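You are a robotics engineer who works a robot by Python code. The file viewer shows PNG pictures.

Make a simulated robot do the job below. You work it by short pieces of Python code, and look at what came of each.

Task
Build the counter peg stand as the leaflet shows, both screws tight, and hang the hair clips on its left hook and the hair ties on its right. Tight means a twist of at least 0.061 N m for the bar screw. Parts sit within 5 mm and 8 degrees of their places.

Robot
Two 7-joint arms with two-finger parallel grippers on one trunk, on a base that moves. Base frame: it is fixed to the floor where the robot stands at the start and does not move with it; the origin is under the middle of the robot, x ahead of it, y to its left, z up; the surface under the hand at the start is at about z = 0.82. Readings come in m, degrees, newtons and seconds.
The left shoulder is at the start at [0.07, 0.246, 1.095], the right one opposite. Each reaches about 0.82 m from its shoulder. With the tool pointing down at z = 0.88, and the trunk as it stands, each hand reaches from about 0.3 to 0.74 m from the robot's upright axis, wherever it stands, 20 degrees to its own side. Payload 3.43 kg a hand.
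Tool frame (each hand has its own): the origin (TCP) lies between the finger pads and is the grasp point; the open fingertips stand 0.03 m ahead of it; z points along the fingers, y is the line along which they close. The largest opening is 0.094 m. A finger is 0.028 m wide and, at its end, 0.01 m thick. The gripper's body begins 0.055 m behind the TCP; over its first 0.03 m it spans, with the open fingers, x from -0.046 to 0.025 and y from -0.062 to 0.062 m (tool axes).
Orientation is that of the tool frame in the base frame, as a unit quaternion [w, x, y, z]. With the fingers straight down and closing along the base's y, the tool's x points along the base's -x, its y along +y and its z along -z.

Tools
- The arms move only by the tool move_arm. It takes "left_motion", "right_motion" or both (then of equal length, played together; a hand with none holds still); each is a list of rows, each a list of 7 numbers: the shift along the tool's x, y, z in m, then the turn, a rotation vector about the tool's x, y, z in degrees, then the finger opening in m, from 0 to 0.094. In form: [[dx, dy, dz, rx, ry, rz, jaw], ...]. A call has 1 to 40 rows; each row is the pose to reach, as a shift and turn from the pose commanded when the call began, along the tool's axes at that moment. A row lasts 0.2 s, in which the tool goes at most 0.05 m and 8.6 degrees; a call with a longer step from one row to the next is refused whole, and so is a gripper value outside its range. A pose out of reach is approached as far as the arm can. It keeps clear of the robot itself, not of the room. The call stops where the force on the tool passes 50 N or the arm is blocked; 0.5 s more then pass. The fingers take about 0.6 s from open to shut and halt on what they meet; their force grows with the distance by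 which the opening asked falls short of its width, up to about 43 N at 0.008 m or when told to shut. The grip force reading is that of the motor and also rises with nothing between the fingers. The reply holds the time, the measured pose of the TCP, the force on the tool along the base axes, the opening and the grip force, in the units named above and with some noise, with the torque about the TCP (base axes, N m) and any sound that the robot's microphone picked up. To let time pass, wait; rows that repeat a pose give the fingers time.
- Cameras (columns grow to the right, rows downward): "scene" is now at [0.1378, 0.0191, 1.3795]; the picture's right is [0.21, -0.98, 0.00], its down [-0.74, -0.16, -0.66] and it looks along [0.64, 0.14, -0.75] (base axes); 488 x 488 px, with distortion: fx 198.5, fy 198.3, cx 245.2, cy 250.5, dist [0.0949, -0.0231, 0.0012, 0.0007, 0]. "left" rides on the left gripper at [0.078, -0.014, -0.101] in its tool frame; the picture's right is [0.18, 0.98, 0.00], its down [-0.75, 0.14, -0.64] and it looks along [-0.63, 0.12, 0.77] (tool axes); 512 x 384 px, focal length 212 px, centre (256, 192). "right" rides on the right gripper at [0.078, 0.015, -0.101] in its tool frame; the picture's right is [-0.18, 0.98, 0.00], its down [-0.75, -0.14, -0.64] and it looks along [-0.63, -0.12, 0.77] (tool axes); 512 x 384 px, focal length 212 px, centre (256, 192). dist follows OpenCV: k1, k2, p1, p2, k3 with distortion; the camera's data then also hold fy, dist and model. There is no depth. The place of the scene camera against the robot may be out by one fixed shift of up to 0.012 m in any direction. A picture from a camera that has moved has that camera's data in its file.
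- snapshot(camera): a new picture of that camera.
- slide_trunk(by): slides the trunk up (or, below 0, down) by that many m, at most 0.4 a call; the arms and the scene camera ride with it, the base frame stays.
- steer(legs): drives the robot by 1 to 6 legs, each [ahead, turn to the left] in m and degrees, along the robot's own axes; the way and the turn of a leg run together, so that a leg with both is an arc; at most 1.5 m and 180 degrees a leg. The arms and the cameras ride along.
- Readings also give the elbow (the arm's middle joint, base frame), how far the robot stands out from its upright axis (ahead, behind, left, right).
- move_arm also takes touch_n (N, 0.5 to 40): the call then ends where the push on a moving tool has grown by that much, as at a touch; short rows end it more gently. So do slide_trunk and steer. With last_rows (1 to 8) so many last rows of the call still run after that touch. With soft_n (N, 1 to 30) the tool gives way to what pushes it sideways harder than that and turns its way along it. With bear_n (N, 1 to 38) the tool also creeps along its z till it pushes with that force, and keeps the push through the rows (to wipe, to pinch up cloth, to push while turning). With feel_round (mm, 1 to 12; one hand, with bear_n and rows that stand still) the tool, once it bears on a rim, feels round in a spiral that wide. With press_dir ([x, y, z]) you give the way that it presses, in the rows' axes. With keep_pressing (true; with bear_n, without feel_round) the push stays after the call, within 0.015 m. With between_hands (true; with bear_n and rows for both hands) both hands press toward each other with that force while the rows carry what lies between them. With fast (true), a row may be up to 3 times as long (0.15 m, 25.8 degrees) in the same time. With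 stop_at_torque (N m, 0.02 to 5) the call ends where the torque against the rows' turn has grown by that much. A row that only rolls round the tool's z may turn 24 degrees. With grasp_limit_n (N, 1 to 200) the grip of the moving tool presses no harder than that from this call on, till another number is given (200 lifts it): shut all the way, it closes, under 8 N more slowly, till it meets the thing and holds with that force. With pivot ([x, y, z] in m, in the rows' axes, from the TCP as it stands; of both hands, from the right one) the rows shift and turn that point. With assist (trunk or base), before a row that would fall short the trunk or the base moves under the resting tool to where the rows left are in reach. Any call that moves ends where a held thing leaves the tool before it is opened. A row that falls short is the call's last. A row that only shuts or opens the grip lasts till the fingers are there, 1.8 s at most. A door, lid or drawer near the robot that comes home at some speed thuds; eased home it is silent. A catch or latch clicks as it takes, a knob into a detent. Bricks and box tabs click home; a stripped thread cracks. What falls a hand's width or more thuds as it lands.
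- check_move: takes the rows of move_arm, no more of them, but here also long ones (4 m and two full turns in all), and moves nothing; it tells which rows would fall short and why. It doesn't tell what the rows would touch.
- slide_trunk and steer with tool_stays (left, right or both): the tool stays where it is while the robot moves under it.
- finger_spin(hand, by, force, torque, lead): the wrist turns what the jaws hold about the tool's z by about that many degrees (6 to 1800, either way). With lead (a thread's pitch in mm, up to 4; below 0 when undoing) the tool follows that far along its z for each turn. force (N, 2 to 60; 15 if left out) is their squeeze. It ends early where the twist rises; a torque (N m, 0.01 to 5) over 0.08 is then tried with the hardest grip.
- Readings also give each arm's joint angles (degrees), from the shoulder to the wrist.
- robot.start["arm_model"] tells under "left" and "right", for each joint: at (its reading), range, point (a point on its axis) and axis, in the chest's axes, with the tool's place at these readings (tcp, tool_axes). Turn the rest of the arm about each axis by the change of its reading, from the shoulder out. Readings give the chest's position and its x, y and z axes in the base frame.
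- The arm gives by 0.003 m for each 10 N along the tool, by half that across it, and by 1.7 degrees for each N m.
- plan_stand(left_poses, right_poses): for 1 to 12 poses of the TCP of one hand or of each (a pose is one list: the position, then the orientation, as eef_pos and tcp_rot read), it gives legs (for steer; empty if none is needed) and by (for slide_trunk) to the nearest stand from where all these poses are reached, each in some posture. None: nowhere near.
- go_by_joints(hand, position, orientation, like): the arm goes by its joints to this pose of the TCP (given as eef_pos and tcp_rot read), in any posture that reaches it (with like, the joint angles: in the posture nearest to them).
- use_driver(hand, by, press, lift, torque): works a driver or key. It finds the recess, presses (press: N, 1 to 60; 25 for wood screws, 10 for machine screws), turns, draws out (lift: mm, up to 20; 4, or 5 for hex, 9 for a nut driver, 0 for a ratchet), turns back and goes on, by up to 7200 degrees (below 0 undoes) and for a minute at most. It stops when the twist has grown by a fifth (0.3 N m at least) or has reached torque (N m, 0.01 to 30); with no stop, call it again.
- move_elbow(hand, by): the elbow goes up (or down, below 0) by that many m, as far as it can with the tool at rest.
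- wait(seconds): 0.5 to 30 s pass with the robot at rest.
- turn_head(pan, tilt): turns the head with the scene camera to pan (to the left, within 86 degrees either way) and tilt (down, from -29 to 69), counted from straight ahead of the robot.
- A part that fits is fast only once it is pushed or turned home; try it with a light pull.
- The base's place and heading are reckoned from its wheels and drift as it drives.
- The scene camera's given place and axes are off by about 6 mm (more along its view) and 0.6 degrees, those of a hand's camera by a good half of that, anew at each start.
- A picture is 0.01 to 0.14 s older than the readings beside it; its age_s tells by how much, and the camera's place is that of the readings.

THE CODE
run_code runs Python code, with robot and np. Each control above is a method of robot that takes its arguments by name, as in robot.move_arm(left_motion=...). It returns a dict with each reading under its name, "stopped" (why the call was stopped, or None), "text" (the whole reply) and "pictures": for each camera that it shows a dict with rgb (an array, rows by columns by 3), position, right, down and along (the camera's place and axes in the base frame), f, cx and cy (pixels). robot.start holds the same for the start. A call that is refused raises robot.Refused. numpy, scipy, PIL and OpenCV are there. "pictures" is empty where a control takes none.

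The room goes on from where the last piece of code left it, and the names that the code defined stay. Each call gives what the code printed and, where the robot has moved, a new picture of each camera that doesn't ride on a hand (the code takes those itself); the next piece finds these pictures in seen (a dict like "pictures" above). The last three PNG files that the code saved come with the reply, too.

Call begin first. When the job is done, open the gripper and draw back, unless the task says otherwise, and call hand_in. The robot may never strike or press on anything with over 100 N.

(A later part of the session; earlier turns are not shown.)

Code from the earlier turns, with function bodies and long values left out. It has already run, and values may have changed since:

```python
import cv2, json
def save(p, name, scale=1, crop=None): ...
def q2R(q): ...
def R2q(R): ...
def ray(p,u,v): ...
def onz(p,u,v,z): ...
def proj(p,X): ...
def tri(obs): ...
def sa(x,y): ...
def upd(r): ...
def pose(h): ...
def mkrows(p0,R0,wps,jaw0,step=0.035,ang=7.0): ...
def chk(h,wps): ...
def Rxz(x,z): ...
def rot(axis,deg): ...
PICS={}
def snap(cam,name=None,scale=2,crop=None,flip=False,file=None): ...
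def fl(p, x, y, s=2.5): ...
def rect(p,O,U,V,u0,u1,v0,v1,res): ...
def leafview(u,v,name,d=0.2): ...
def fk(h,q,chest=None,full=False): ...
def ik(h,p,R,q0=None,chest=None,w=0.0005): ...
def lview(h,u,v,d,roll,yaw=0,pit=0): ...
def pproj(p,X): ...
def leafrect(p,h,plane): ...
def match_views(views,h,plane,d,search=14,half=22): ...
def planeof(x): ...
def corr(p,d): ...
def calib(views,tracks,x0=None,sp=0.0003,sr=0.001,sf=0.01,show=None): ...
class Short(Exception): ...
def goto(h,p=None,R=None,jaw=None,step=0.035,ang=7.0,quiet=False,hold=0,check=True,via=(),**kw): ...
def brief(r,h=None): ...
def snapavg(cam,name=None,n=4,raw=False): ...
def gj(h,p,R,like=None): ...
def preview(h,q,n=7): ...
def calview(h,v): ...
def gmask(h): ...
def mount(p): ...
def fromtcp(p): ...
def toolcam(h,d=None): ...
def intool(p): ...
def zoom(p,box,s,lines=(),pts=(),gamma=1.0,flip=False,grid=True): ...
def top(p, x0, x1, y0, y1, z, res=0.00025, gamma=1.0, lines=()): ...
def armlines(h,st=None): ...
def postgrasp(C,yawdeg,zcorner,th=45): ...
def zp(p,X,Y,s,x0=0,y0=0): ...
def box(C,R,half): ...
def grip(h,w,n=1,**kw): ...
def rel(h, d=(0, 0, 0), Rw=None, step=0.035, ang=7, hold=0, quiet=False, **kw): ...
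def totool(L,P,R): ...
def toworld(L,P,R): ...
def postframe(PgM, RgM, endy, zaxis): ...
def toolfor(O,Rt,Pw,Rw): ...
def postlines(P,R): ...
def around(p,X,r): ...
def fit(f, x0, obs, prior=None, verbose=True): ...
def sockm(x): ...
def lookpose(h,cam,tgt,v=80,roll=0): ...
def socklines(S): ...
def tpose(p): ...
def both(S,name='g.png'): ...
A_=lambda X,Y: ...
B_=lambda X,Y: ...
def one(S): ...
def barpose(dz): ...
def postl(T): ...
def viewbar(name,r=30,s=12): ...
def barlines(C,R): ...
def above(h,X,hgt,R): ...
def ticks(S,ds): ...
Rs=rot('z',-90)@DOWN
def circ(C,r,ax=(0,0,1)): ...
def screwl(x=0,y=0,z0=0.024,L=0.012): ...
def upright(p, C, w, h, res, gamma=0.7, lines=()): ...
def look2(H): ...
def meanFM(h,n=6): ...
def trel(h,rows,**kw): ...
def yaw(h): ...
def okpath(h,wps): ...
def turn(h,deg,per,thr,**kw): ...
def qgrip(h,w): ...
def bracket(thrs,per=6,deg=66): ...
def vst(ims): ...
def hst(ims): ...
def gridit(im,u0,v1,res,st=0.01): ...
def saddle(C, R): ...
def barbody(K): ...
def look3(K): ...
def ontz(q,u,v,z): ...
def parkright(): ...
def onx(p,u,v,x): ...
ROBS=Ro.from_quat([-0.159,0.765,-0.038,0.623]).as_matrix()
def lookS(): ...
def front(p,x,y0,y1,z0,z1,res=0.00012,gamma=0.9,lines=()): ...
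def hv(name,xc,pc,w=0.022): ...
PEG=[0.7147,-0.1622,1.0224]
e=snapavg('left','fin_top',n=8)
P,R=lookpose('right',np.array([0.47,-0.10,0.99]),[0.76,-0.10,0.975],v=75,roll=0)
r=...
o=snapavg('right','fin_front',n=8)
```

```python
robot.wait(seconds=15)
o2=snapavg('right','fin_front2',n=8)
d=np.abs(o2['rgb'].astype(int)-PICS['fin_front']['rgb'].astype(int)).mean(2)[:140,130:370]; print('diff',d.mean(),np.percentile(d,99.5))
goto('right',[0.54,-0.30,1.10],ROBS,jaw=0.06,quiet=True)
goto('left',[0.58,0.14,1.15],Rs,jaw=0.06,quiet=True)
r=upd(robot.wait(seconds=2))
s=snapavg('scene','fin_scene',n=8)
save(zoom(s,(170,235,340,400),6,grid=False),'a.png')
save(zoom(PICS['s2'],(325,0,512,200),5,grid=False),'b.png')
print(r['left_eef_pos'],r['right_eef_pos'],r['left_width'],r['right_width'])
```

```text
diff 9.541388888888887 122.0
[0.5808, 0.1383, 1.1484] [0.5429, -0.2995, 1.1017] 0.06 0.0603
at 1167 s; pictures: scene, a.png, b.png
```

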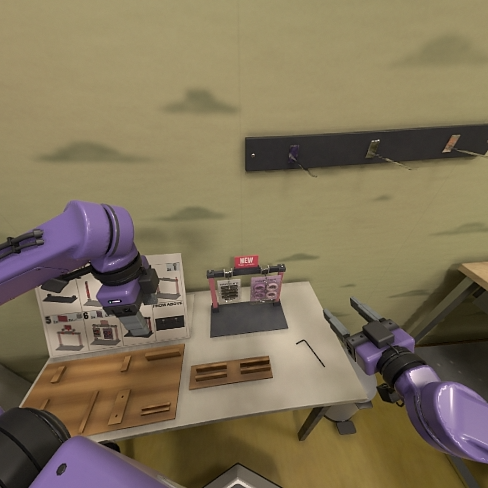

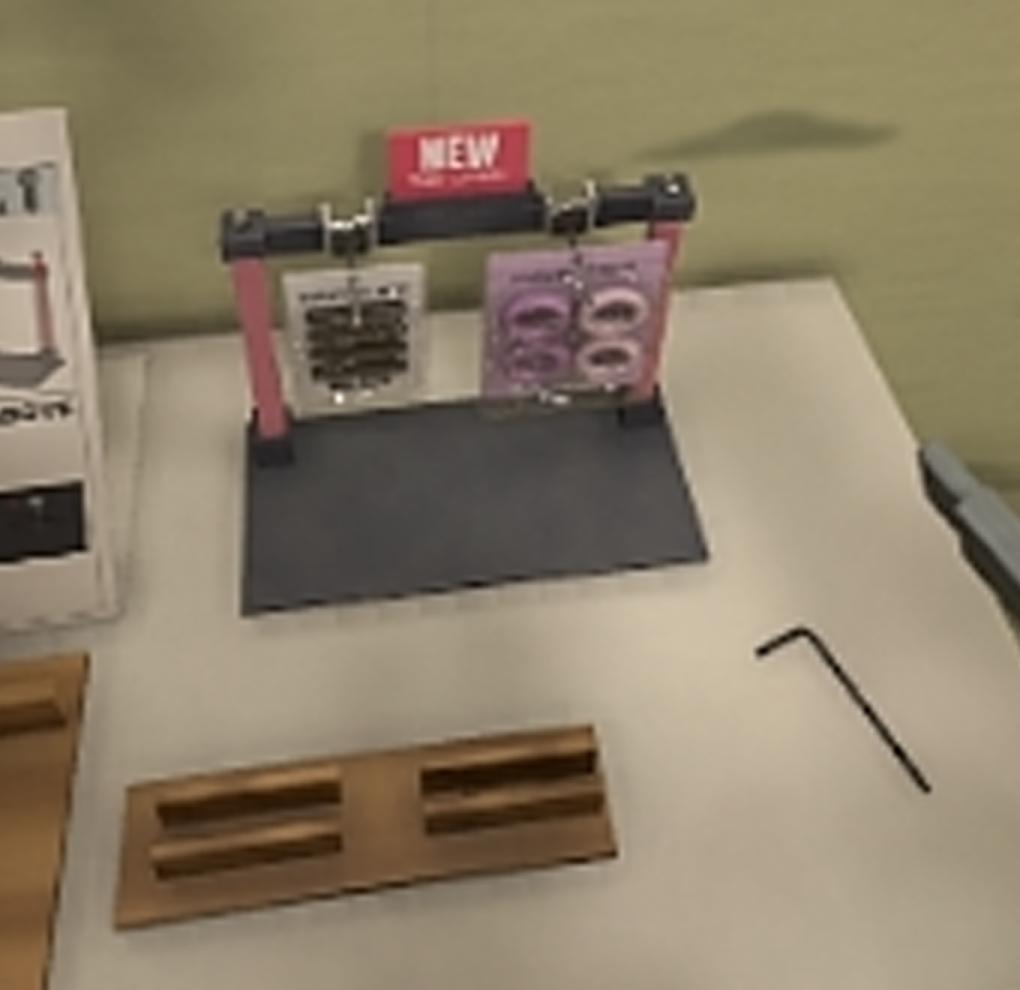

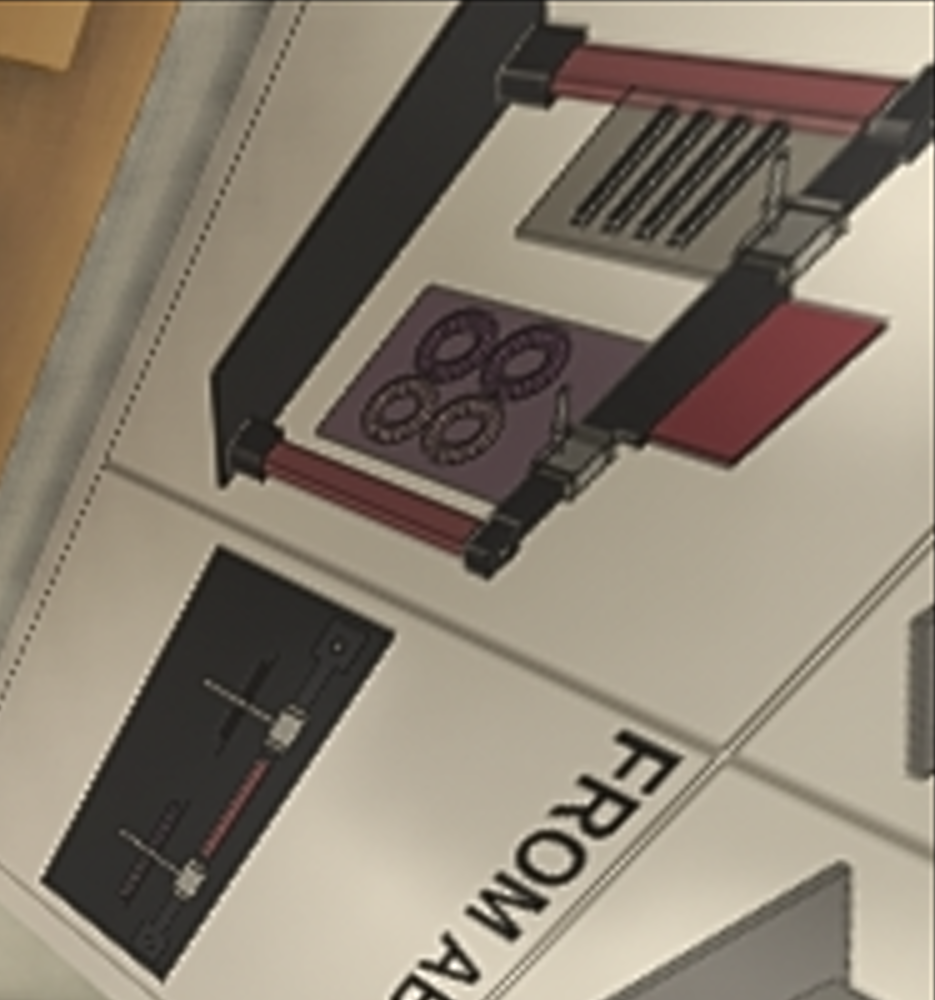

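```python
A=PICS['fin_front']; B=PICS['fin_front2']
g0=cv2.cvtColor(A['rgb'],cv2.COLOR_RGB2GRAY).astype(np.float32); g1=cv2.cvtColor(B['rgb'],cv2.COLOR_RGB2GRAY).astype(np.float32)
for n,(x0,y0,x1,y1) in dict(leaflet=(400,40,464,104),ties=(160,10,224,74),tieshead=(182,84,246,132),clips=(278,10,342,74),clipshead=(284,76,340,112),barend=(336,80,384,128),wallrail=(15,250,79,300)).items():
    print(n,np.round(cv2.phaseCorrelate(g0[y0:y1,x0:x1].copy(),g1[y0:y1,x0:x1].copy(),cv2.createHanningWindow((x1-x0,y1-y0),cv2.CV_32F))[0],2))
save(vst([zoom(A,(130,0,380,160),4,grid=False),zoom(B,(130,0,380,160),4,grid=False)]),'a.png')
```

```text
leaflet [-0.68  0.62]
ties [-0.92  0.32]
tieshead [-0.76  0.27]
clips [-0.21  0.26]
clipshead [-1.04  0.48]
barend [-0.46  0.43]
wallrail [-0.64  0.41]
at 1167 s; pictures: a.png
```

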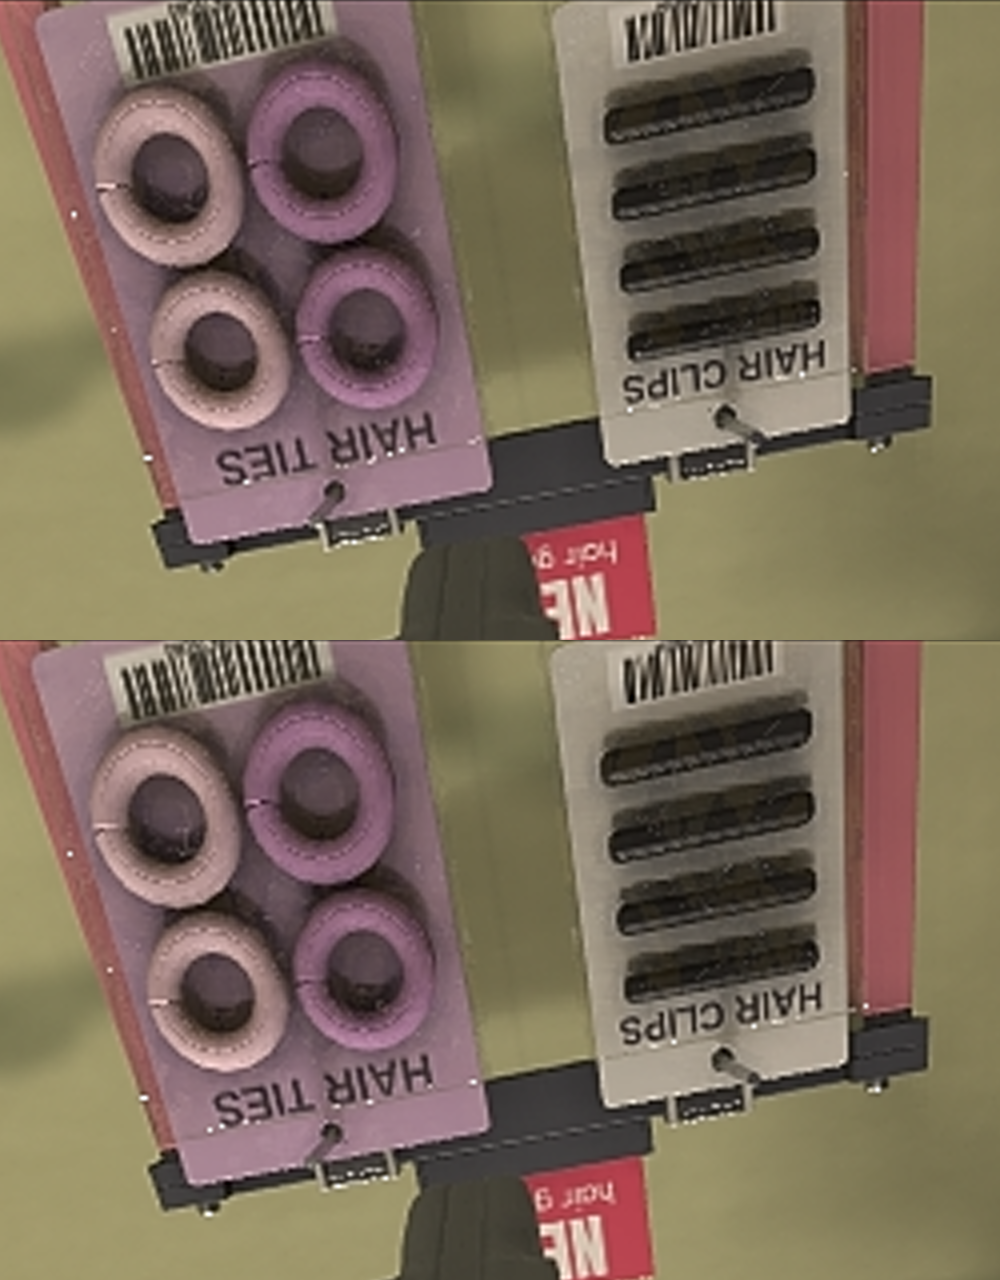

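Request:
hand_in()

```text
Handed in.
```

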